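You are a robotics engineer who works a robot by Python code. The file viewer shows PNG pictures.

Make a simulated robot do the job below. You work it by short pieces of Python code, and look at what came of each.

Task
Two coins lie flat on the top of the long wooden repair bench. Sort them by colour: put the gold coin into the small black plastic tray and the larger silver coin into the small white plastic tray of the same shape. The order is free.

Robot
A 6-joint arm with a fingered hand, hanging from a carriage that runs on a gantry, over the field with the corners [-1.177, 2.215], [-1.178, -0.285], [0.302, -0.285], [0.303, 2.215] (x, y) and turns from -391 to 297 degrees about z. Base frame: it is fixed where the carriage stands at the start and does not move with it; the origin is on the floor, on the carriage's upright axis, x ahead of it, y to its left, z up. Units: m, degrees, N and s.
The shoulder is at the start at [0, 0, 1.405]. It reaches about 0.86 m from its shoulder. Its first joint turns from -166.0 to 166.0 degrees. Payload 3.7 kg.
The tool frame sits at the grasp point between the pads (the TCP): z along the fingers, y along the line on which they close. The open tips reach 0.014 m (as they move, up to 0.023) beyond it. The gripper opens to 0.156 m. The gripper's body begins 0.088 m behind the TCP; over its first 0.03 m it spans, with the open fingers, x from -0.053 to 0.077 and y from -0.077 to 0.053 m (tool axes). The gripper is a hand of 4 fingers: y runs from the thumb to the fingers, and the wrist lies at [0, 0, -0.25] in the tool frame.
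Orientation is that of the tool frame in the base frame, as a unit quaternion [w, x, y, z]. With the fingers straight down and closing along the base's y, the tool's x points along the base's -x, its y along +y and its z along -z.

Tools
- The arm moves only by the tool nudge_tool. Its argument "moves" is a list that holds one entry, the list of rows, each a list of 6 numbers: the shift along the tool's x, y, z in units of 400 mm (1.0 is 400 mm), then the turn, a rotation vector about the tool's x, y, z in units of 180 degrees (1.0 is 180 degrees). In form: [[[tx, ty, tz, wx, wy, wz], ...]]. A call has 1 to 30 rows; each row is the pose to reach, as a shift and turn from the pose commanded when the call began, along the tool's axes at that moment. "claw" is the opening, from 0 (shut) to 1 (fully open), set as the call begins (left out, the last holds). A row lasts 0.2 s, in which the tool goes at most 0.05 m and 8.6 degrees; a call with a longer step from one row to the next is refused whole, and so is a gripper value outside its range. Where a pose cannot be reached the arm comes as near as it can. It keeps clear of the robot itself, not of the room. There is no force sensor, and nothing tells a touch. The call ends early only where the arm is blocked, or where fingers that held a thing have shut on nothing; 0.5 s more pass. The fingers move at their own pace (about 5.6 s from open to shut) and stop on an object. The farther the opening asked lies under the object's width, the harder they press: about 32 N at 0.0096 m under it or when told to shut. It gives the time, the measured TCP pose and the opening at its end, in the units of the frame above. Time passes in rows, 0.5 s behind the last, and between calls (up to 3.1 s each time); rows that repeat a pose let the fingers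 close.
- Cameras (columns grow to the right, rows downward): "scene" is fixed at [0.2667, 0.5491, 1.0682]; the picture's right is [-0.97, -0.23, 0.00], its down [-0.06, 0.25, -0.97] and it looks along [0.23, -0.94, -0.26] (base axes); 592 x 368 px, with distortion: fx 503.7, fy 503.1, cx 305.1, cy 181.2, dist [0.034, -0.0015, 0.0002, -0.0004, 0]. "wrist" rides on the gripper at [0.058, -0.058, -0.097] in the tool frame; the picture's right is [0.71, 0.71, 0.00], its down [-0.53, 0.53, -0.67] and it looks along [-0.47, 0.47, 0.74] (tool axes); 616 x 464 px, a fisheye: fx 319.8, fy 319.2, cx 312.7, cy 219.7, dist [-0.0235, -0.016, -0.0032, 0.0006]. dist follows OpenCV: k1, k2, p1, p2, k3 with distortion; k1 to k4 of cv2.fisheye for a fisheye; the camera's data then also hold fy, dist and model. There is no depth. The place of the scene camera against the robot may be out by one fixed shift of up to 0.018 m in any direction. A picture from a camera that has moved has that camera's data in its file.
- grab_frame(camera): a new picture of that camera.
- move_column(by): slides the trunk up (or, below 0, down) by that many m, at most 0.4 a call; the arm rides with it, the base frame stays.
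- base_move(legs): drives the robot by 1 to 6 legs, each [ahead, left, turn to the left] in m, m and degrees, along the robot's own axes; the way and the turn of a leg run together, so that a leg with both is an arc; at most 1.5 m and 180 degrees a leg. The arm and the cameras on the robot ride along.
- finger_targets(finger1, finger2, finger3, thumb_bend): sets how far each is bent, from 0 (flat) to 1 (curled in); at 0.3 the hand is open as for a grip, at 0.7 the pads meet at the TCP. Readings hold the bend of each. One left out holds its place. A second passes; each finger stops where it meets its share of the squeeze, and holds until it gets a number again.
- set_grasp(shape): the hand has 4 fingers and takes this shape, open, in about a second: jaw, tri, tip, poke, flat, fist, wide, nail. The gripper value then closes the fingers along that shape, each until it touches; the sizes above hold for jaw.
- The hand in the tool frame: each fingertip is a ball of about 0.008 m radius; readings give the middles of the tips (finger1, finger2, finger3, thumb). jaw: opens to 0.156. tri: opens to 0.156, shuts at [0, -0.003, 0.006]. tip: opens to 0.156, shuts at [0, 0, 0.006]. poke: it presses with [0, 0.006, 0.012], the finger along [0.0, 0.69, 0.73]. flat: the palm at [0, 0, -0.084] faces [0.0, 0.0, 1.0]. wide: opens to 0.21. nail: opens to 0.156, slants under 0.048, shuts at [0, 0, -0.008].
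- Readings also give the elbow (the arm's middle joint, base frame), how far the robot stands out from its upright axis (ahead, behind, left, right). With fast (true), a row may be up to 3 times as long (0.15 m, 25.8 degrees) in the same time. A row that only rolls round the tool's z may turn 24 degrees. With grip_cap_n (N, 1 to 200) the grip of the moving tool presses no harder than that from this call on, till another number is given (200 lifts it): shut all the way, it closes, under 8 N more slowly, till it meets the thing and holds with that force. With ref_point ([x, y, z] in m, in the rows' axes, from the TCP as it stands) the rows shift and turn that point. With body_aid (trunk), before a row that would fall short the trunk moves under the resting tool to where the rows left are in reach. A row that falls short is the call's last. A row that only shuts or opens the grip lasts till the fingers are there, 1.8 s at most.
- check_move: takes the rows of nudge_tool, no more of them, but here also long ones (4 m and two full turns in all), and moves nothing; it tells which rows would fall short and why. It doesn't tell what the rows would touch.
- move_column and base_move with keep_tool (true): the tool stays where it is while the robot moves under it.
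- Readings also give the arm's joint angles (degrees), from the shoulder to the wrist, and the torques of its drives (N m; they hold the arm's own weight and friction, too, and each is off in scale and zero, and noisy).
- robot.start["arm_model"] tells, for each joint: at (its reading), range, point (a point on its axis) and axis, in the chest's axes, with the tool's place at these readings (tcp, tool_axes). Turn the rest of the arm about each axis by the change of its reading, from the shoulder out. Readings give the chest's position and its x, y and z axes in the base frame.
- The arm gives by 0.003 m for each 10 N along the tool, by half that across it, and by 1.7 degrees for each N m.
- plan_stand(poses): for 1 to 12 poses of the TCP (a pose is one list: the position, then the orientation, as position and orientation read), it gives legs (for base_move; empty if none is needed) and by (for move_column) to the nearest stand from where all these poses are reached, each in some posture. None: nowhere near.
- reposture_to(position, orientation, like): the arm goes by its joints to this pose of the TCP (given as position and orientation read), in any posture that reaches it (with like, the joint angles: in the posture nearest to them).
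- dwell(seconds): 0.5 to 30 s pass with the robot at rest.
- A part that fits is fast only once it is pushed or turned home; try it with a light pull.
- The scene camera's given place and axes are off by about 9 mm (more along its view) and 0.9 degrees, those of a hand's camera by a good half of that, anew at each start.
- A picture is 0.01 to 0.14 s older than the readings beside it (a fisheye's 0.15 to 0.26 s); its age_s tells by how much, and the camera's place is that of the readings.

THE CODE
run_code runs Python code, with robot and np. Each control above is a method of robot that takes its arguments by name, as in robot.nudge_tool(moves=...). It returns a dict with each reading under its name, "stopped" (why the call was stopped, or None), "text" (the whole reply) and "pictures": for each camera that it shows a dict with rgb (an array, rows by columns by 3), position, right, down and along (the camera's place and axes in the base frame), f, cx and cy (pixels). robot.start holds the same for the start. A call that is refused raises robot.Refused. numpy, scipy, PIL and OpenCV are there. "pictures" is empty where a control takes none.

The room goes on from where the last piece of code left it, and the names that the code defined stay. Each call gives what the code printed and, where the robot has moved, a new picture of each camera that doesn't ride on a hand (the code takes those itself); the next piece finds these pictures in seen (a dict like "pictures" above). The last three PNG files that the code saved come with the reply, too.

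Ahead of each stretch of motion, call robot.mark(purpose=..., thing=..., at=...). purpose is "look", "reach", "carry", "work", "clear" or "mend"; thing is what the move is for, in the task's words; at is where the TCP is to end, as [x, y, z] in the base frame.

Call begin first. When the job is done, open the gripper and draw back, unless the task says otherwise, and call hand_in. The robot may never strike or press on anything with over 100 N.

Request:
begin()

```text
The code runs in /workdir/runs/start0.
t: 0.0
position: [0.2921, -0.3268, 0.9447]
orientation: [0.0, 0.0, 1.0, -0.001]
width: 0.1559
shape: jaw
bend: [0.3, 0.3, 0.3, 0.3]
fingertips: [[0.0866, -0.0007, 0.0065], [0.0006, 0.0856, 0.0056], [-0.0864, 0.0002, 0.0058], [-0.0003, -0.0865, 0.0053]]
joint angles: [48.2, 26.5, 0.0, 87.9, -0.1, -114.4, -138.1]
joint torques: [-0.27, 14.47, -0.21, 5.93, 0.08, -0.02, -0.22]
elbow: [0.1196, -0.1374, 1.1147]
trunk travel left (down, up): [-0.552, 0.127]
robot x, y, heading: [-0.0011, -0.0001, 0.2]
stands out: [0.387, 0.094, 0.094, 0.422]
chest position: [-0.0001, 0.0006, 1.405]
chest axes: [[1.0, 0.0, 0.0], [0.0, 1.0, 0.0], [0.0, 0.0, 1.0]]
at 0 s; pictures: scene
```

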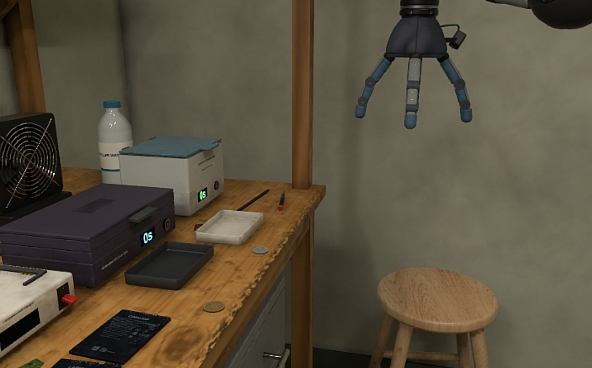

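```python
from PIL import Image
import cv2, json
print({k:(v if k!='pictures' else None) for k,v in robot.start.items()})
s=robot.grab_frame(camera='scene'); w=robot.grab_frame(camera='wrist')
print(s.keys())
S=s['pictures']['scene']; W=w['pictures']['wrist']
print({k:v for k,v in S.items() if k!='rgb'}); print({k:v for k,v in W.items() if k!='rgb'})
Image.fromarray(S['rgb']).resize((592*3,368*3),Image.LANCZOS).save('s.png')
Image.fromarray(W['rgb']).resize((616*2,464*2),Image.LANCZOS).save('w.png')
```

```text
{'stopped': None, 'text': 't: 0.0\nposition: [0.2921, -0.3268, 0.9447]\norientation: [0.0, 0.0, 1.0, -0.001]\nwidth: 0.1559\nshape: jaw\nbend: [0.3, 0.3, 0.3, 0.3]\nfingertips: [[0.0866, -0.0007, 0.0065], [0.0006, 0.0856, 0.0056], [-0.0864, 0.0002, 0.0058], [-0.0003, -0.0865, 0.0053]]\njoint angles: [48.2, 26.5, 0.0, 87.9, -0.1, -114.4, -138.1]\njoint torques: [-0.27, 14.47, -0.21, 5.93, 0.08, -0.02, -0.22]\nelbow: [0.1196, -0.1374, 1.1147]\ntrunk travel left (down, up): [-0.552, 0.127]\nrobot x, y, heading: [-0.0011, -0.0001, 0.2]\nstands out: [0.387, 0.094, 0.094, 0.422]\nchest position: [-0.0001, 0.0006, 1.405]\nchest axes: [[1.0, 0.0, 0.0], [0.0, 1.0, 0.0], [0.0, 0.0, 1.0]]', 't': 0.0, 'position': [0.2921, -0.3268, 0.9447], 'orientation': [0.0, 0.0, 1.0, -0.001], 'width': 0.1559, 'shape': 'jaw', 'bend': [0.3, 0.3, 0.3, 0.3], 'fingertips': [[0.0866, -0.0007, 0.0065], [0.0006, 0.0856, 0.0056], [-0.0864, 0.0002, 0.0058], [-0.0003, -0.0865, 0.0053]], 'joint angles': [48.2, 26.5, 0.0, 87.9, -0.1, -114.4, -138.1], 'joint torques': [-0.27, 14.47, -0.21, 5.93, 0.08, -0.02, -0.22], 'elbow': [0.1196, -0.1374, 1.1147], 'trunk travel left (down, up)': [-0.552, 0.127], 'robot x, y, heading': [-0.0011, -0.0001, 0.2], 'stands out': [0.387, 0.094, 0.094, 0.422], 'chest position':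 [-0.0001, 0.0006, 1.405], 'chest axes': [[1.0, 0.0, 0.0], [0.0, 1.0, 0.0], [0.0, 0.0, 1.0]], 'pictures': None, 'arm_model': {'at': [48.22, 26.47, 0.0, 87.93, -0.07, -114.39, -138.15], 'range': [[-164.0, 164.0], [-66.0, 124.0], [0.0, 0.0], [2.0, 147.0], [-84.0, 84.0], [-115.0, 115.0], [-172.0, 172.0]], 'point': [[0.0, 0.0, 0.0984], [0.0, 0.0, 0.0], [0.0302, -0.0338, -0.0911], [0.1217, -0.1362, -0.2882], [0.2482, -0.2777, -0.2406], [0.2926, -0.3273, -0.2104], [0.2926, -0.3274, -0.2804]], 'axis': [[0.0, 0.0, -1.0], [-0.7457, -0.6663, 0.0], [0.0, 0.0, 0.0], [-0.7457, -0.6663, 0.0], [0.2752, -0.308, -0.9107], [-0.7449, -0.6672, 0.0005], [-0.0003, -0.0004, -1.0]], 'slides': [False, False, False, False, False, False, False], 'tcp': [0.2925, -0.3275, -0.4608], 'tool_axes': [[-1.0, 0.0, 0.0003], [0.0, 1.0, -0.0004], [-0.0003, -0.0004, -1.0]]}}
dict_keys(['stopped', 'text', 'taken', 'pictures'])
{'position': array([0.2667, 0.5491, 1.0682]), 'right': array([-0.9721, -0.2345,  0.    ]), 'down': array([-0.0604,  0.2504, -0.9662]), 'along': array([ 0.2266, -0.9393, -0.2576]), 'f': 503.7, 'cx': 305.1, 'cy': 181.2, 'fy': 503.1, 'dist': array([ 0.034 , -0.0015,  0.0002, -0.0004,  0.    ]), 'model': 'radial', 'age_s': 0.039}
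{'position': array([ 0.2341, -0.3862,  1.0421]), 'right': array([-7.065e-01,  7.077e-01,  3.000e-04]), 'down': array([0.5272, 0.5259, 0.6674]), 'along': array([ 0.4722,  0.4717, -0.7447]), 'f': 319.8, 'cx': 312.7, 'cy': 219.7, 'fy': 319.2, 'dist': array([-0.0235, -0.016 , -0.0032,  0.0006]), 'model': 'fisheye', 'age_s': 0.232}
at 0 s; pictures: s.png, w.png
```

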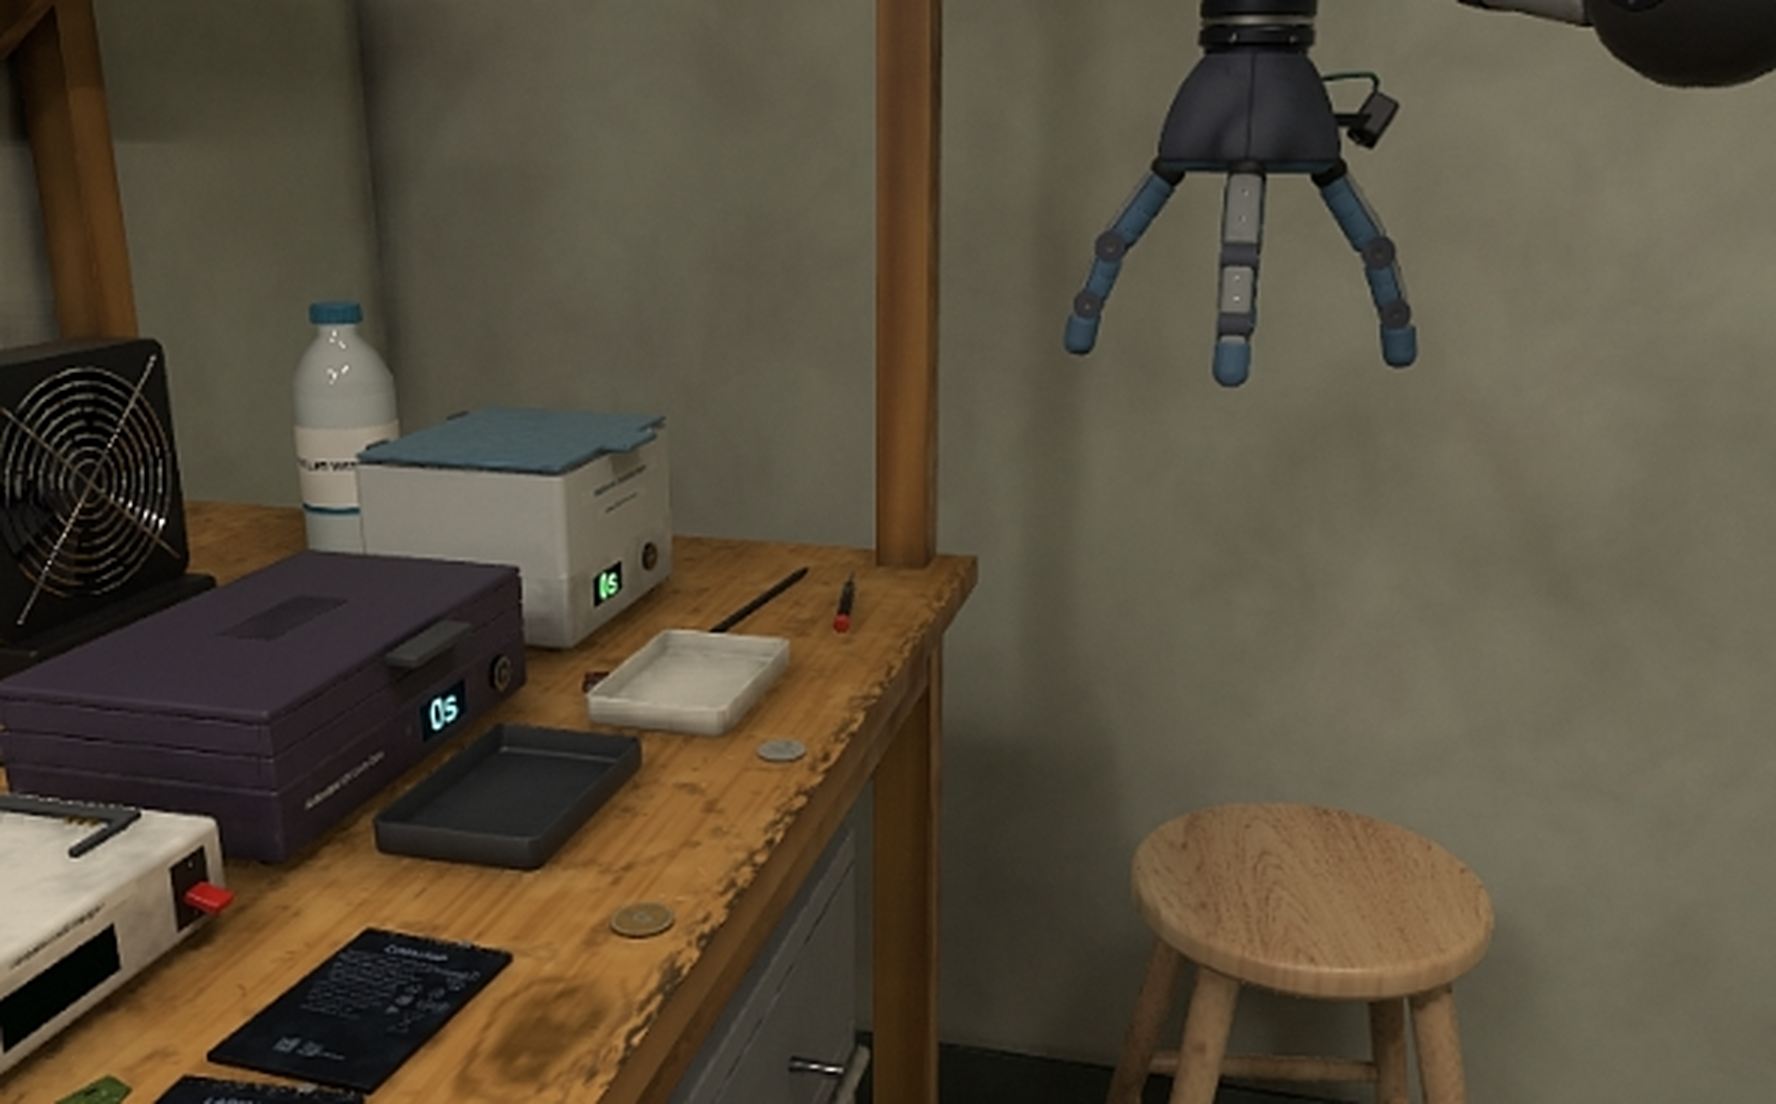

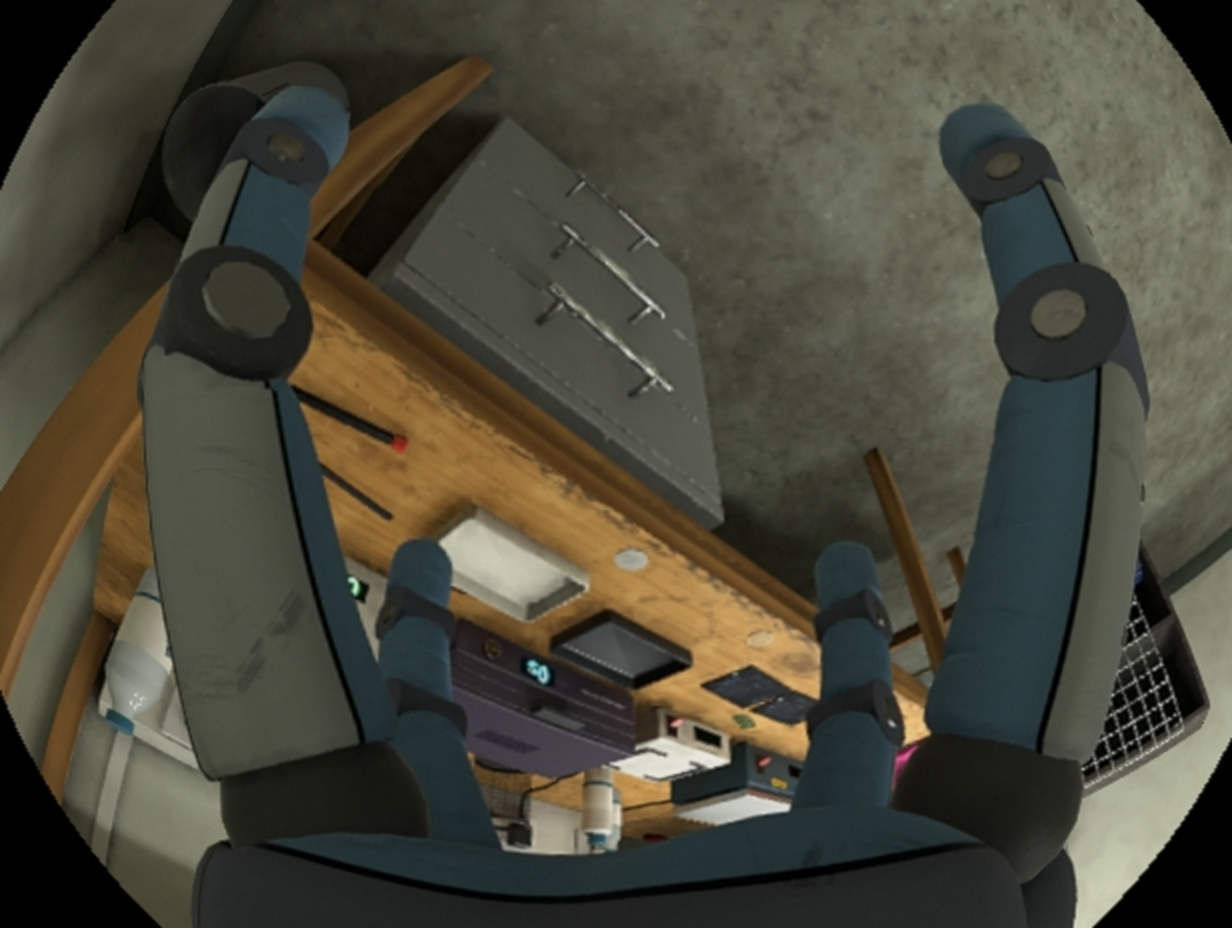

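```python
from scipy.spatial.transform import Rotation as Rot
def Kmat(P): return np.array([[P['f'],0,P['cx']],[0,P['fy'],P['cy']],[0,0,1.]])
def Rc(P): return np.array([P['right'],P['down'],P['along']]).T
def ray(P,uv):
    p=np.array(uv,float).reshape(1,1,2)
    if P['model']=='fisheye': n=cv2.fisheye.undistortPoints(p,Kmat(P),np.array(P['dist'],float)).ravel()
    else: n=cv2.undistortPoints(p,Kmat(P),np.array(P['dist'],float)).ravel()
    d=Rc(P)@np.array([n[0],n[1],1]); return np.array(P['position']),d/np.linalg.norm(d)
def proj(P,X):
    X=np.atleast_2d(np.array(X,float)); c=(X-P['position'])@Rc(P)
    if P['model']=='fisheye': uv,_=cv2.fisheye.projectPoints(c.reshape(-1,1,3),np.zeros(3),np.zeros(3),Kmat(P),np.array(P['dist'],float))
    else: uv,_=cv2.projectPoints(c.reshape(-1,1,3),np.zeros(3),np.zeros(3),Kmat(P),np.array(P['dist'],float))
    return uv.reshape(-1,2)
def tri(rays):
    A=np.zeros((3,3));b=np.zeros(3)
    for o,d in rays:
        M=np.eye(3)-np.outer(d,d);A+=M;b+=M@o
    X=np.linalg.solve(A,b)
    return X,[np.linalg.norm(np.cross(X-o,d)) for o,d in rays]
def onz(P,uv,z):
    o,d=ray(P,uv); return o+d*(z-o[2])/d[2]
def un(p,k): return ((p[0]+.5)/k-.5,(p[1]+.5)/k-.5)
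def crop(P,box,k,name):
    im=Image.fromarray(P['rgb']).crop(box); im.resize((im.width*k,im.height*k),Image.BICUBIC).save(name)
np.set_printoptions(precision=4,suppress=True)
for n,a,b in [('silver',(781,750),(631,560)),('gold',(642,919),(761,639)),('redtip',(842,625),(400,443))]:
    print(n,tri([ray(S,un(a,3)),ray(W,un(b,2))]))
def Rq(q): return Rot.from_quat([q[1],q[2],q[3],q[0]]).as_matrix()
st=robot.start
tips=np.array(st['position'])+np.array(st['fingertips'])@Rq(st['orientation']).T
print(tips, (proj(S,tips)+.5)*3-.5,(proj(W,tips)+.5)*2-.5)
crop(S,(110,190,330,340),7,'s.png'); crop(W,(200,230,430,370),6,'w.png')
S0,W0=S,W
```

```text
silver (array([ 0.495 , -0.1254,  0.7673]), [np.float64(0.006288960901546714), np.float64(0.006288960901546573)])
gold (array([0.4985, 0.0426, 0.7641]), [np.float64(0.004381443451155156), np.float64(0.004381443451155185)])
redtip (array([ 0.5144, -0.3073,  0.7724]), [np.float64(0.008887909264167737), np.float64(0.008887909264167632)])
[[ 0.2055 -0.3275  0.9382]
 [ 0.2915 -0.2412  0.9389]
 [ 0.3785 -0.3266  0.9389]
 [ 0.2924 -0.4133  0.9396]] [[1392.9781  382.5841]
 [1228.5811  400.4867]
 [1082.1828  371.3187]
 [1238.488   354.979 ]] [[971.7356 140.3103]
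 [842.8843 571.3817]
 [416.8887 574.3458]
 [283.2732 145.7985]]
at 0 s; pictures: s.png, w.png
```

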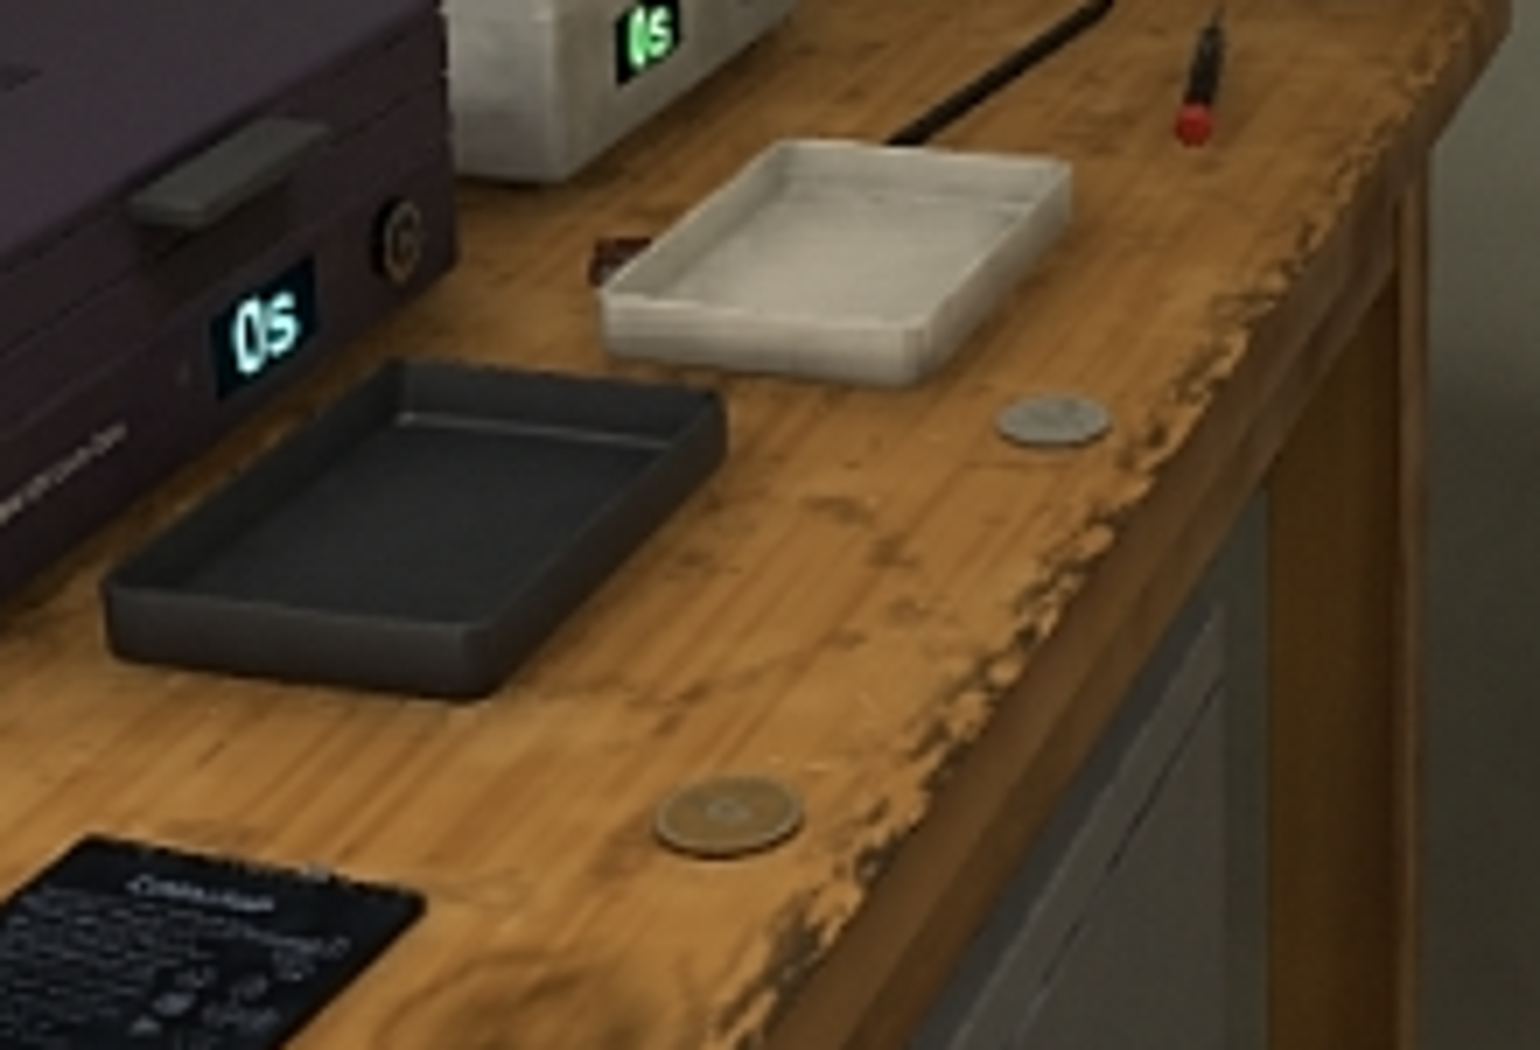

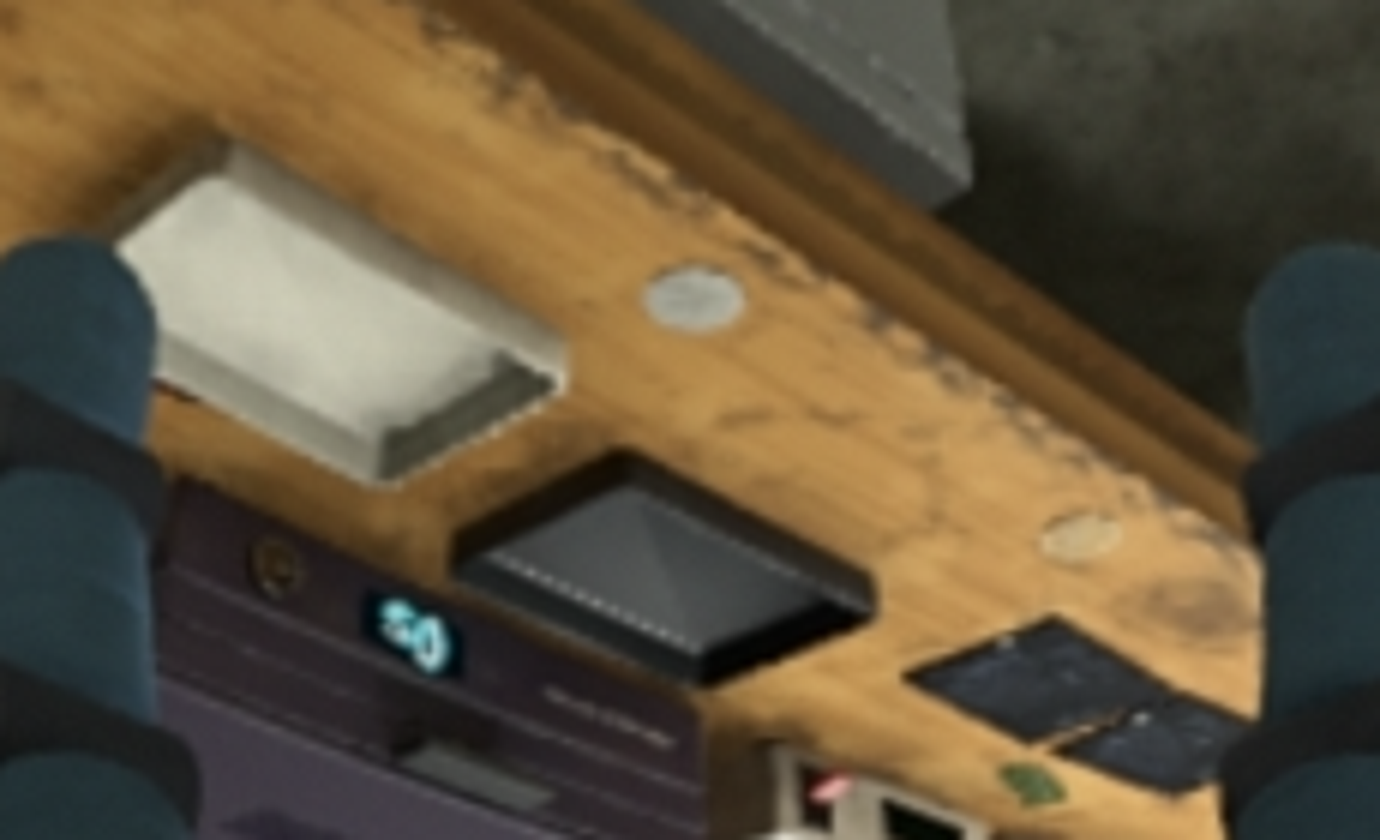

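```python
def c7(p): return (110+(p[0]+.5)/7-.5,190+(p[1]+.5)/7-.5)
def c6(p): return (200+(p[0]+.5)/6-.5,230+(p[1]+.5)/6-.5)
pairs={'silver':((1054,419),(694,297)),'gold':((728,813),(1081,537)),
'w_fr':((1070,162),(232,140)),'w_fl':((915,325),(568,378)),'w_bl':((600,293),(382,487)),
'b_fr':((722,395),(628,470)),'b_fl':((482,628),(876,608)),'b_bl':((104,585),(705,688)),'b_br':((395,362),(452,567)),
'bat_fr':((426,905),(1055,615)),'bat_br':((92,836),(903,677)),'knob':((402,240),(278,568)),'disp':((265,330),(415,635))}
for n,(a,b) in pairs.items():
    X,e=tri([ray(S0,c7(a)),ray(W0,c6(b))]); print(n,X,round(e[0],4))
robot.mark(purpose='reach',thing='silver coin',at=[0.495,-0.125,0.765])
r=robot.set_grasp(shape='nail'); print(r['text'])
S1=robot.grab_frame(camera='scene')['pictures']['scene']; W1=robot.grab_frame(camera='wrist')['pictures']['wrist']; r1=r
crop(S1,(320,0,520,150),7,'s.png'); crop(W1,(0,0,616,464),2,'w.png'); crop(S0,(320,0,520,150),7,'s0.png')
```

```text
silver [ 0.4946 -0.1261  0.7671] 0.0067
gold [0.499  0.0418 0.7639] 0.0044
w_fr [ 0.5244 -0.2417  0.7802] 0.0134
w_fl [ 0.5289 -0.1355  0.7805] 0.0083
w_bl [ 0.6035 -0.1343  0.7809] 0.0089
b_fr [ 0.5545 -0.0917  0.7777] 0.0098
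b_fl [0.5571 0.014  0.7766] 0.0069
b_bl [0.6312 0.0174 0.7776] 0.0078
b_br [ 0.6291 -0.0896  0.7784] 0.0099
bat_fr [0.5356 0.0796 0.7627] 0.0046
bat_br [0.5971 0.0771 0.7644] 0.0063
knob [ 0.6512 -0.1336  0.7891] 0.0093
disp [ 0.655  -0.0809  0.7876] 0.0087
t: 0.9
position: [0.2922, -0.3268, 0.9447]
orientation: [0.0, 0.0, 1.0, -0.001]
width: 0.156
shape: nail
bend: [0.08, 0.3, 0.08, 0.22]
fingertips: [[0.1114, 0.0002, -0.0095], [0.0006, 0.0856, 0.0056], [-0.1114, -0.0002, -0.0092], [-0.0003, -0.0865, 0.0053]]
joint angles: [48.2, 26.5, 0.0, 87.9, -0.1, -114.4, -138.1]
joint torques: [-0.06, 14.39, -0.5, 6.2, 0.05, 0.05, -0.21]
elbow: [0.1196, -0.1374, 1.1147]
trunk travel left (down, up): [-0.552, 0.127]
robot x, y, heading: [-0.0011, -0.0001, 0.2]
stands out: [0.415, 0.094, 0.094, 0.423]
chest position: [-0.0001, 0.0006, 1.405]
chest axes: [[1.0, 0.0, 0.0], [0.0, 1.0, 0.0], [0.0, 0.0, 1.0]]
at 1 s; pictures: scene, s.png, w.png, s0.png
```

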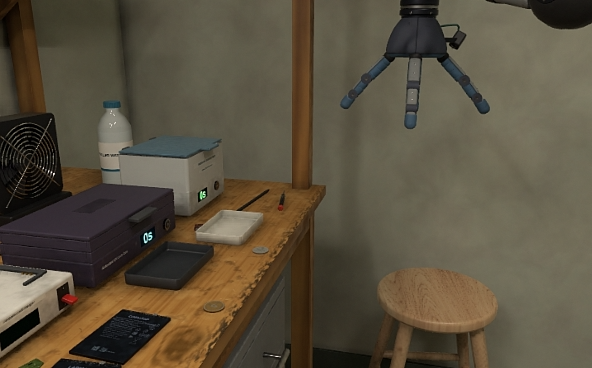

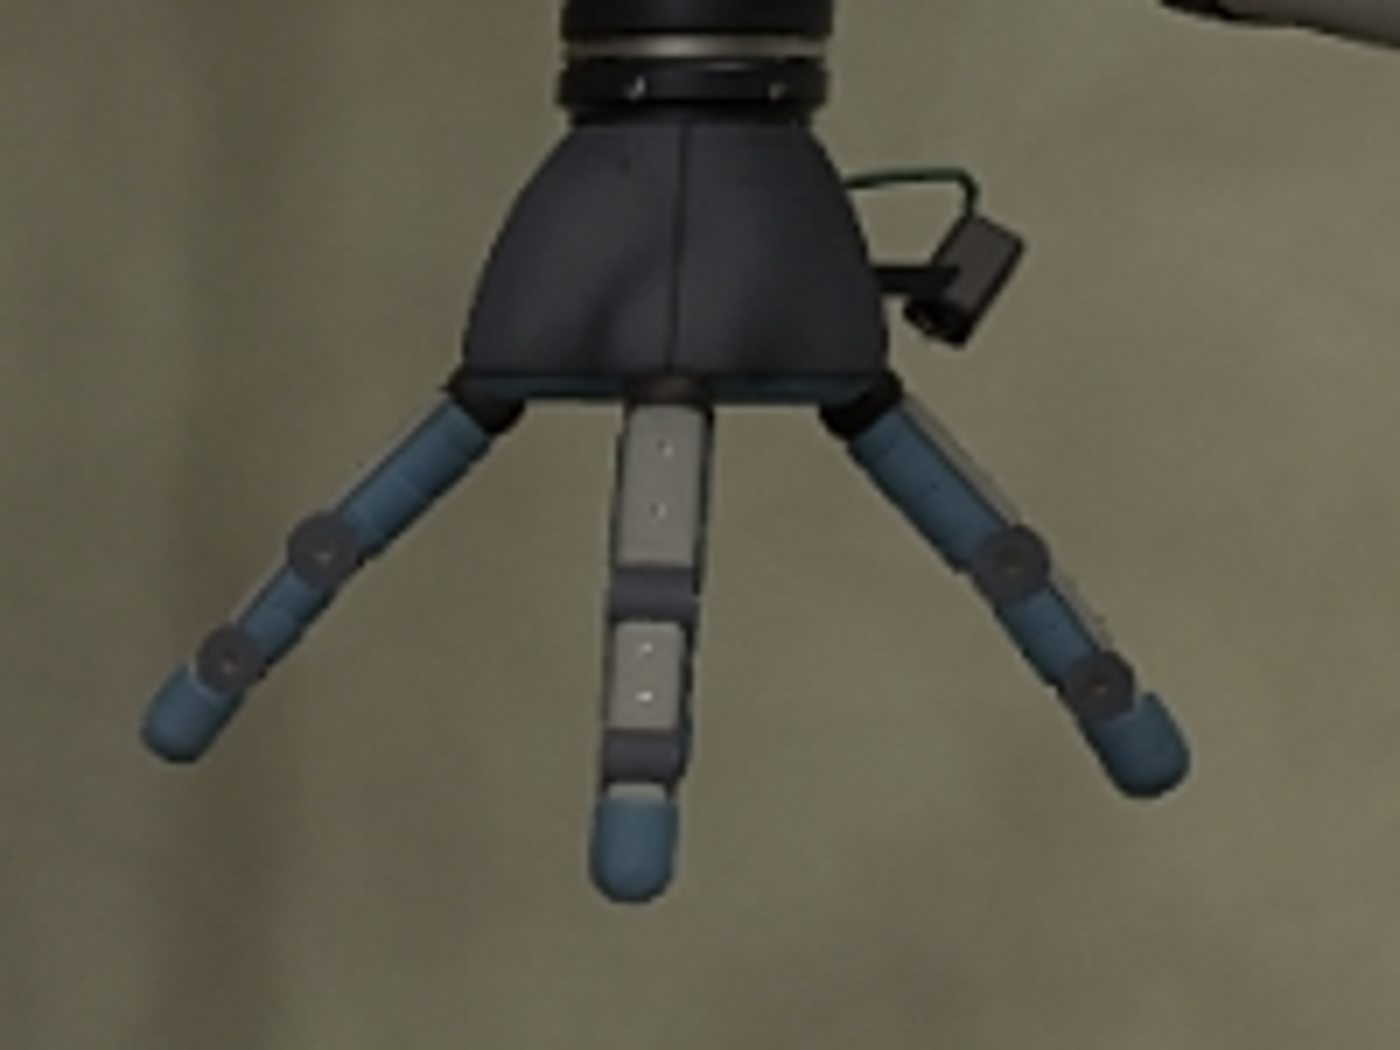

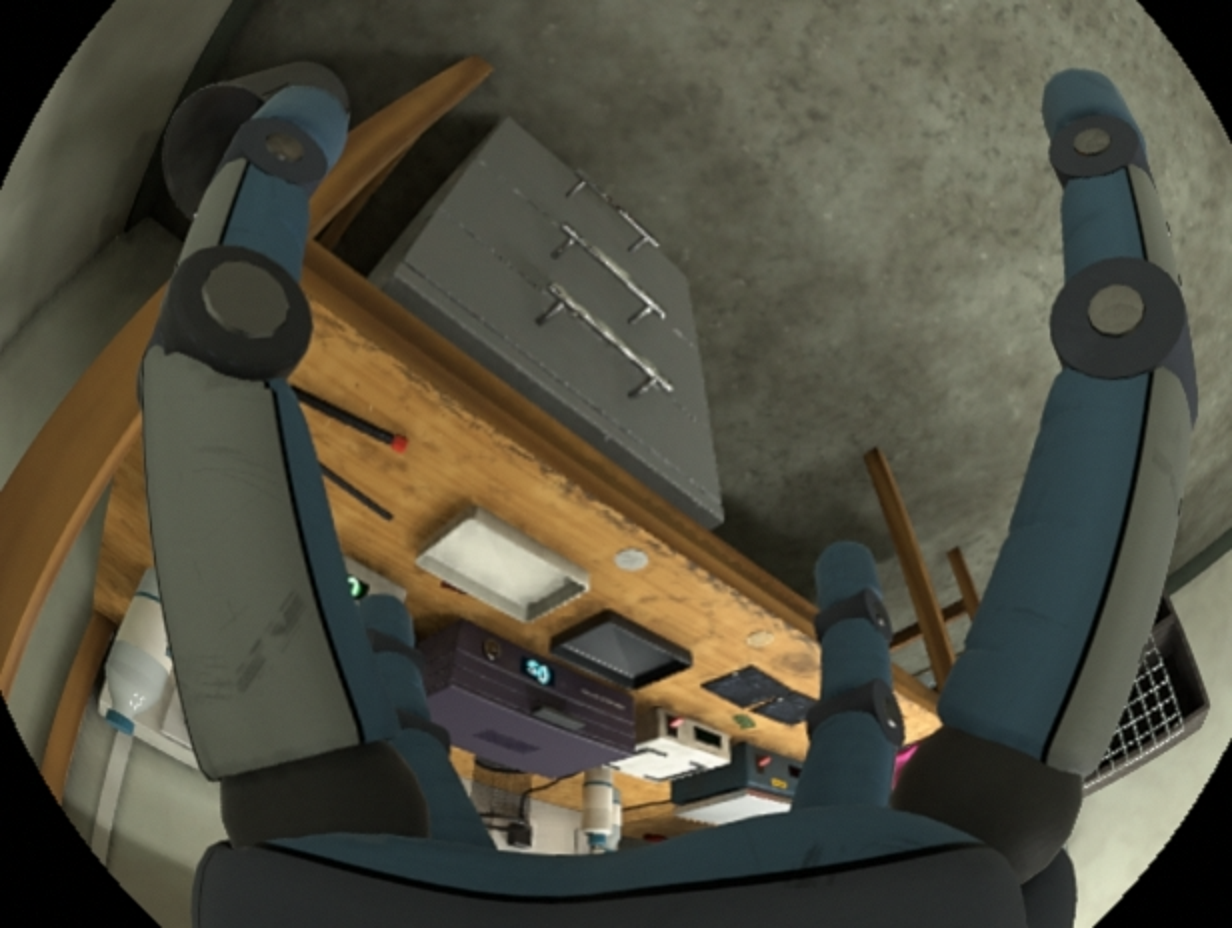

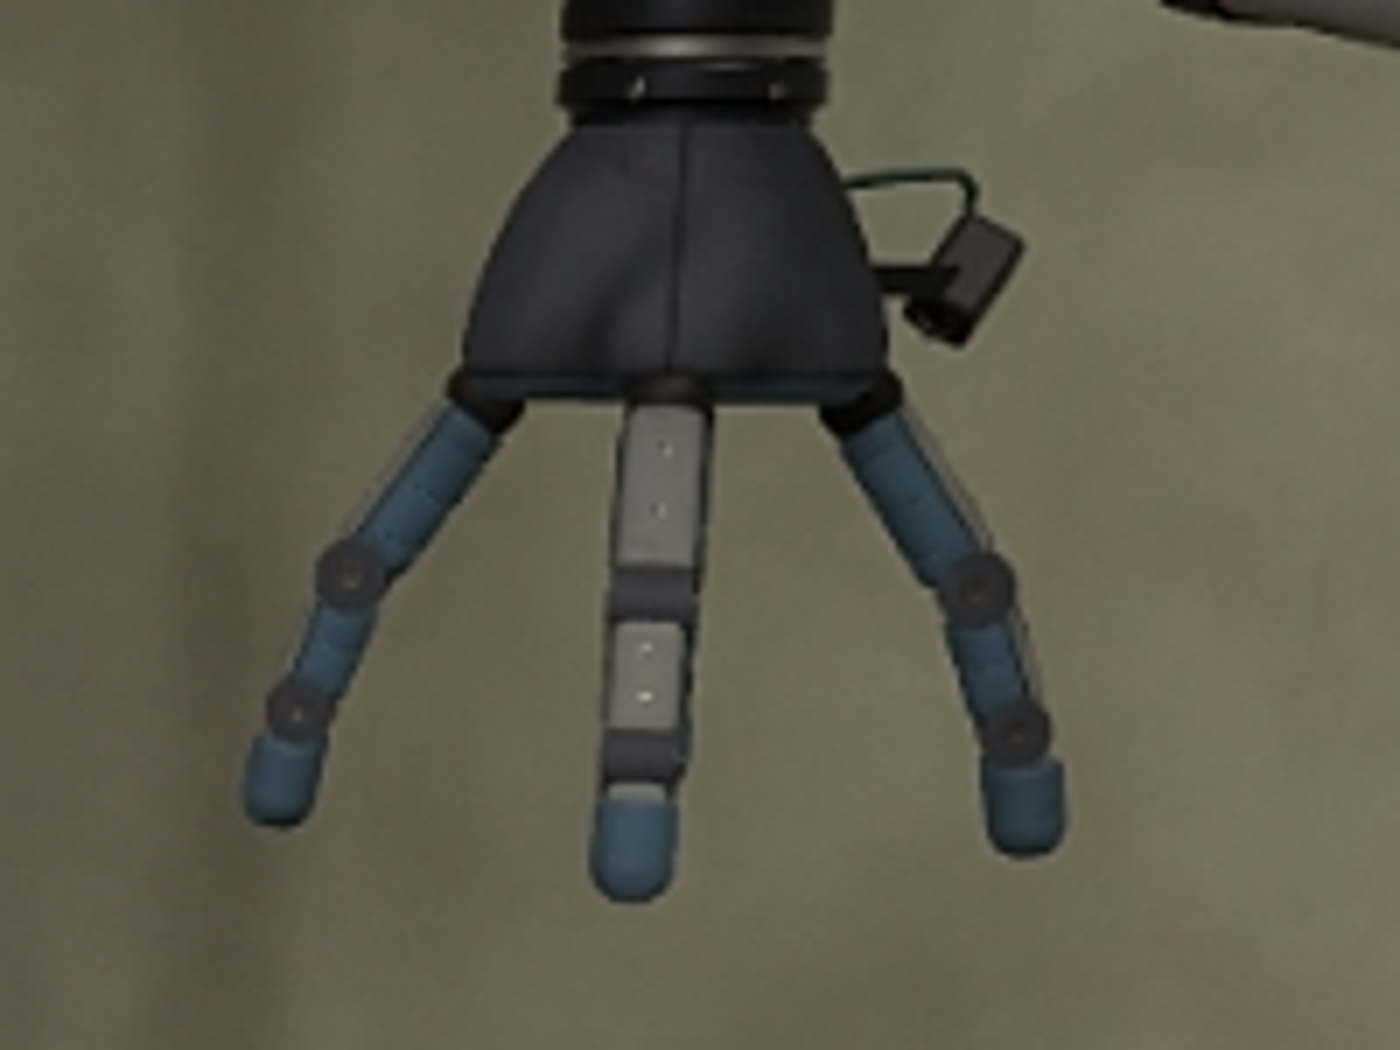

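```python
from scipy.optimize import least_squares
def adj(P,p):
    # p: shift (cam axes), rotvec (cam axes)
    R=Rc(P); u,_,vt=np.linalg.svd(R); R=u@vt
    R2=R@Rot.from_rotvec(p[3:6]).as_matrix()
    Q=dict(P); Q['position']=np.array(P['position'])+R@p[:3]; Q['right'],Q['down'],Q['along']=R2.T; return Q
def cc(p,o,k): return (o[0]+(p[0]+.5)/k-.5,o[1]+(p[1]+.5)/k-.5)
def tipsw(r): return np.array(r['position'])+np.array(r['fingertips'])@Rq(r['orientation']).T
obs=[]  # name, picture, uv, sigma
for n,(a,b) in pairs.items():
    sg=0.4 if n in('silver','gold') else (0.7 if n.startswith('bat') else 1.3)
    obs+= [(n,S0,c7(a),sg),(n,W0,c6(b),sg)]
obs+=[('red',S0,c7((1195,124)),.7),('red',W0,un((400,443),2),.8)]
T0=np.array(st['position'])+np.array([[.086,0,.006],[0,.086,.006],[-.086,0,.006],[0,-.086,.006]])@Rq(st['orientation']).T
known=[(T0[2],S0,cc((280,791),(320,0),7),.6),(T0[1],S0,cc((632,861),(320,0),7),.6),(T0[0],S0,cc((1026,819),(320,0),7),.6),
 (T0[1],W0,un((846,572),2),2),(T0[2],W0,un((421,570),2),2),(T0[0],W0,un((983,146),2),3)]
def solve(obs,known,plane={'silver':0.002,'gold':0.002,'bat_fr':0.003,'bat_br':0.003}):
    names=sorted({o[0] for o in obs})
    X0=[tri([ray(P,uv) for n,P,uv,s in obs if n==m])[0] for m in names]
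    def f(x):
        ps,pw=x[:6],x[6:12]; X=dict(zip(names,x[13:].reshape(-1,3))); res=[]
        cache={}
        def A(P):
            if id(P) not in cache: cache[id(P)]=adj(P,pw if P['model']=='fisheye' else ps)
            return cache[id(P)]
        for n,P,uv,s in obs: res+=list((proj(A(P),X[n])[0]-uv)/s)
        for Y,P,uv,s in known: res+=list((proj(A(P),Y)[0]-uv)/s)
        for n,h in plane.items(): res.append((X[n][2]-h-x[12])/(0.0015 if n.startswith('bat') else 0.0004))
        res+=list(ps[:3]/0.01)+list(ps[3:]/np.radians(.7))+list(pw[:3]/0.0035)+list(pw[3:]/np.radians(.4))
        return np.array(res)
    sol=least_squares(f,np.r_[np.zeros(12),.76,np.ravel(X0)],loss='soft_l1',x_scale=0.01)
    x=sol.x; cov=np.linalg.inv(sol.jac.T@sol.jac); sd=np.sqrt(np.diag(cov))
    print('scene',x[:3],np.degrees(x[3:6]),'wrist',x[6:9],np.degrees(x[9:12]),'z',round(x[12],4),'+-',round(sd[12],4),'cost',sol.cost)
    return x[:6],x[6:12],x[12],dict(zip(names,x[13:].reshape(-1,3))),dict(zip(names,sd[13:].reshape(-1,3))),sol
ps,pw,zb,X,SD,sol=solve(obs,known)
for n in X: print(n,X[n],SD[n])
print(sol.fun.round(1))
def topview(P,z,xr,yr,res,name=None,grid=0.05):
    # picture: up = +x, left = +y
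    xs=np.arange(xr[1],xr[0],-res); ys=np.arange(yr[1],yr[0],-res)
    G=np.stack([*np.meshgrid(xs,ys,indexing='ij'),np.full((len(xs),len(ys)),z)],-1)
    uv=proj(P,G.reshape(-1,3)).reshape(len(xs),len(ys),2).astype(np.float32)
    im=cv2.remap(P['rgb'],uv[...,0],uv[...,1],cv2.INTER_CUBIC)
    if grid:
        for x in np.arange(np.ceil(xr[0]/grid)*grid,xr[1],grid):
            v=int(round((xr[1]-x)/res)); cv2.line(im,(0,v),(im.shape[1],v),(0,255,255),1); cv2.putText(im,'%.3f'%x,(2,v-2),0,.45,(255,255,255))
        for y in np.arange(np.ceil(yr[0]/grid)*grid,yr[1],grid):
            u=int(round((yr[1]-y)/res)); cv2.line(im,(u,0),(u,im.shape[0]),(0,255,255),1); cv2.putText(im,'%.3f'%y,(u+2,12),0,.45,(255,255,255))
    if name: Image.fromarray(im).save(name)
    return im
topview(adj(W1,pw),zb,(.42,.75),(-.45,.22),.0005,'w.png');topview(adj(S1,ps),zb,(.42,.75),(-.45,.22),.0005,'s.png');
```

```text
scene [-0.0045  0.0011  0.0261] [-1.0124  0.6425 -0.2771] wrist [-0.0016  0.0004  0.0002] [-0.0818 -0.008  -0.5053] z 0.7592 +- 0.0021 cost 9.645177525308242
b_bl [0.6238 0.0151 0.7747] [0.0038 0.0041 0.0029]
b_br [ 0.6229 -0.0902  0.7741] [0.0036 0.0036 0.003 ]
b_fl [0.552  0.0131 0.7736] [0.0032 0.004  0.0027]
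b_fr [ 0.5506 -0.0909  0.7731] [0.0032 0.0037 0.0032]
bat_br [0.5903 0.074  0.7626] [0.0034 0.0039 0.0025]
bat_fr [0.5302 0.0779 0.7611] [0.003  0.0039 0.0025]
disp [ 0.6476 -0.0819  0.7831] [0.0038 0.0036 0.0029]
gold [0.4951 0.0413 0.7612] [0.0026 0.0035 0.0022]
knob [ 0.6444 -0.134   0.7839] [0.0037 0.0034 0.0029]
red [ 0.5132 -0.3062  0.7644] [0.0024 0.0019 0.0024]
silver [ 0.4924 -0.1242  0.7612] [0.0021 0.0024 0.002 ]
w_bl [ 0.5983 -0.1341  0.7756] [0.0033 0.0032 0.0028]
w_fl [ 0.5259 -0.1341  0.7747] [0.0028 0.003  0.0026]
w_fr [ 0.5221 -0.2393  0.7702] [0.0049 0.0037 0.0058]
[-0.1 -0.   0.1 -0.1 -0.2 -0.2  0.3 -0.5  1.5  2.5 -0.7  1.4  0.2  0.2
 -0.2  0.2 -0.  -0.1  0.  -0.1  0.6  0.7 -0.5  1.1  0.1  0.2 -0.2  0.3
  0.1  0.1 -0.1  0.2  0.2  0.4 -0.3  0.5 -0.2 -0.4  0.4 -0.1  0.1  0.2
 -0.2  0.1 -0.1 -0.2  0.1 -0.2 -0.1 -0.2  0.1 -0.2 -0.1 -0.2  0.1 -0.1
  0.2 -0.2  0.1  0.2 -0.4 -0.2 -0.1 -0.1 -0.  -0.2 -0.1  0.2  0.1  0.
 -0.7  0.2 -0.4  0.1  2.6 -1.4  0.9 -0.4 -0.4  0.1  0.1 -0.2 -0.  -1.3]
at 1 s; pictures: w.png, s.png
```

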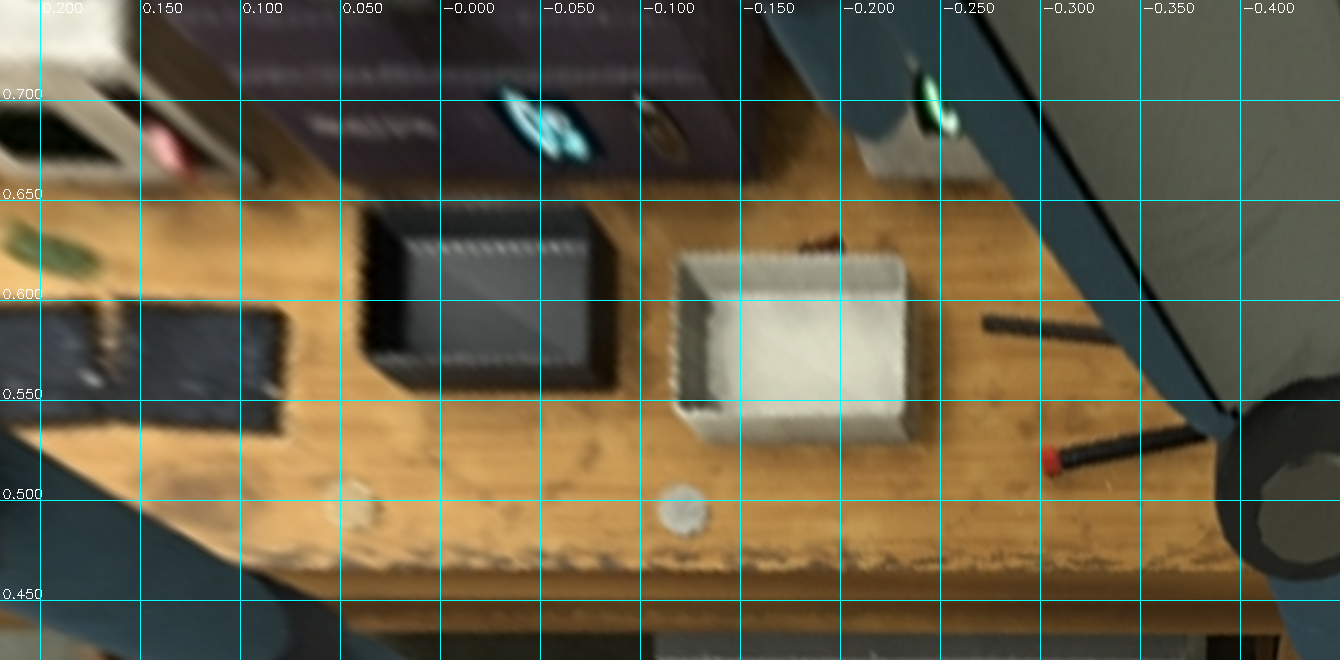

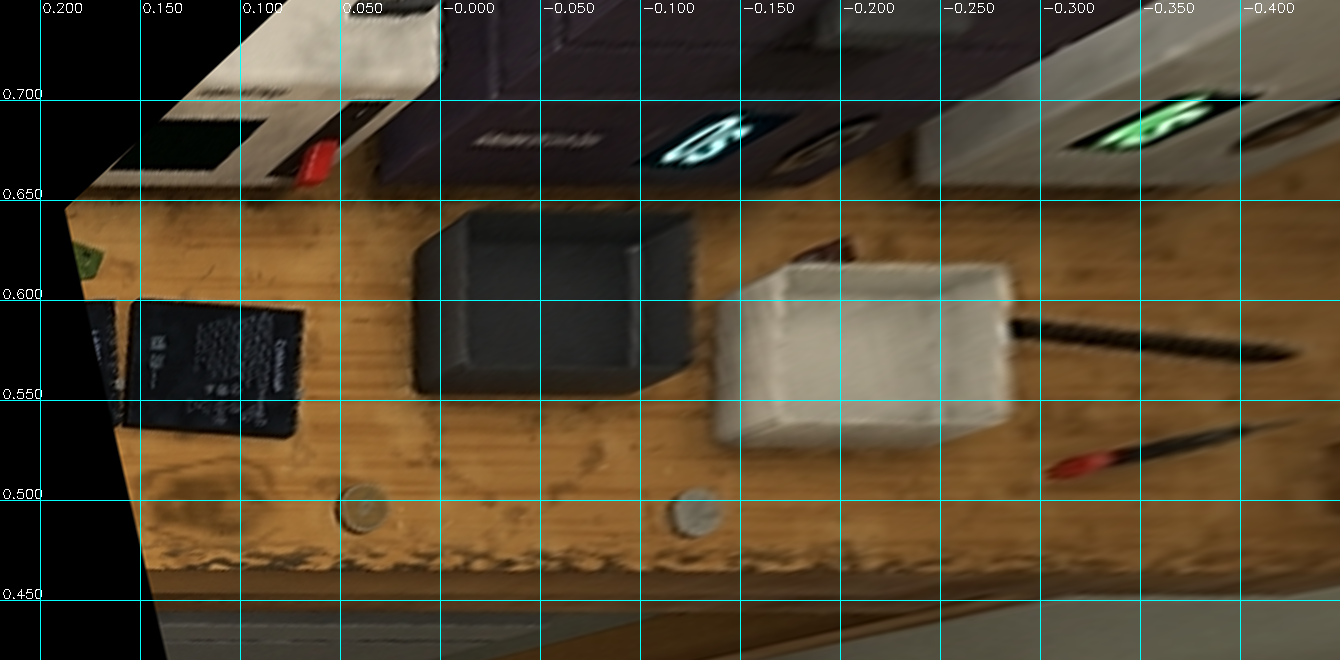

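```python
Rdown=np.diag([-1.,1,-1])
def Ryaw(deg): return Rot.from_euler('z',deg,degrees=True).as_matrix()@Rdown
cmd={'p':np.array([0.2922,-0.3269,0.9446]),'R':Rdown.copy()}
def rows_for(poses):
    return [[*(cmd['R'].T@(p-cmd['p'])/0.4).tolist(),*(Rot.from_matrix(cmd['R'].T@R).as_rotvec()/np.pi).tolist()] for p,R in poses]
def ease(t): return t*t*(3-2*t)
def bez(ctrl,R1,n,e=ease,rwin=(0,1)):
    from math import comb
    P=np.array([cmd['p']]+list(ctrl),float); k=len(P)-1
    rv=Rot.from_matrix(cmd['R'].T@R1).as_rotvec(); out=[]
    for i in range(1,n+1):
        t=e(i/n); s=ease(np.clip((i/n-rwin[0])/(rwin[1]-rwin[0]),0,1))
        out.append((sum(comb(k,j)*t**j*(1-t)**(k-j)*P[j] for j in range(k+1)),cmd['R']@Rot.from_rotvec(rv*s).as_matrix()))
    return out
def go(poses,**kw):
    r=robot.nudge_tool(moves=[rows_for(poses)],**kw)
    if r['stopped'] is None: cmd['p'],cmd['R']=np.array(poses[-1][0]),poses[-1][1]
    else: cmd['p'],cmd['R']=np.array(r['position']),Rq(r['orientation'])
    print(r['text']); print('stopped',r['stopped'],'cmd',cmd['p']); return r
def snap(): return robot.grab_frame(camera='scene')['pictures']['scene'],robot.grab_frame(camera='wrist')['pictures']['wrist']
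poses=bez([[0.47,-0.145,0.91],[0.4925,-0.1243,0.825]],Ryaw(-90),21)
ck=robot.check_move(moves=[rows_for(poses)]); print(ck['text'])
```

```text
every row is in reach
fingertips at the last pose, as now bent (base frame): [[0.493, -0.013, 0.833], [0.579, -0.125, 0.818], [0.493, -0.237, 0.833], [0.407, -0.125, 0.818]]
at 1 s; pictures: scene
```

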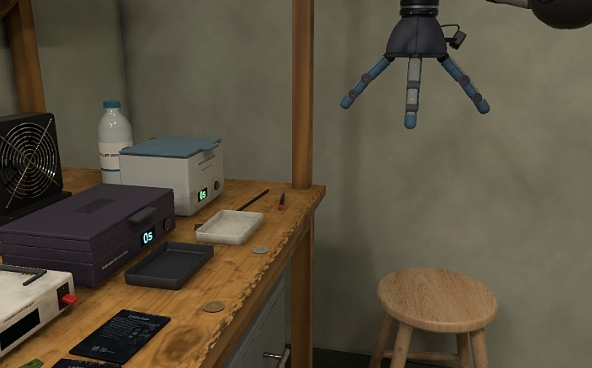

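```python
robot.mark(purpose='reach',thing='silver coin',at=[0.4925,-0.1243,0.762])
r2=go(poses,claw=0.035/0.156)
S2,W2=snap()
crop(S2,(170,130,350,290),7,'s.png'); crop(W2,(0,0,616,464),2,'w.png')
topview(adj(W2,pw),zb,(.44,.66),(-.28,0.02),.00025,'t.png');
```

```text
t: 5.6
position: [0.4929, -0.1259, 0.8247]
orientation: [0.002, 0.707, 0.707, 0.001]
width: 0.0348
shape: nail
bend: [0.0, 0.66, 0.0, 0.55]
fingertips: [[0.1155, 0.0002, -0.0128], [-0.0007, 0.0243, -0.0079], [-0.1148, -0.0008, -0.0122], [0.0007, -0.0265, -0.0077]]
joint angles: [14.1, 45.2, 0.0, 26.8, 0.3, -71.8, -14.5]
joint torques: [0.14, 17.77, 0.23, 5.41, 0.02, 0.0, -0.25]
elbow: [0.2569, -0.0641, 1.1911]
joints allow a turn about the tool's z of: [180.0, -150.0]
trunk travel left (down, up): [-0.552, 0.127]
robot x, y, heading: [-0.0011, -0.0001, 0.2]
stands out: [0.57, 0.094, 0.094, 0.251]
chest position: [-0.0, 0.0006, 1.405]
chest axes: [[1.0, 0.0, 0.0001], [0.0, 1.0, 0.0], [-0.0001, 0.0, 1.0]]
stopped None cmd [ 0.4925 -0.1243  0.825 ]
at 6 s; pictures: scene, s.png, w.png, t.png
```

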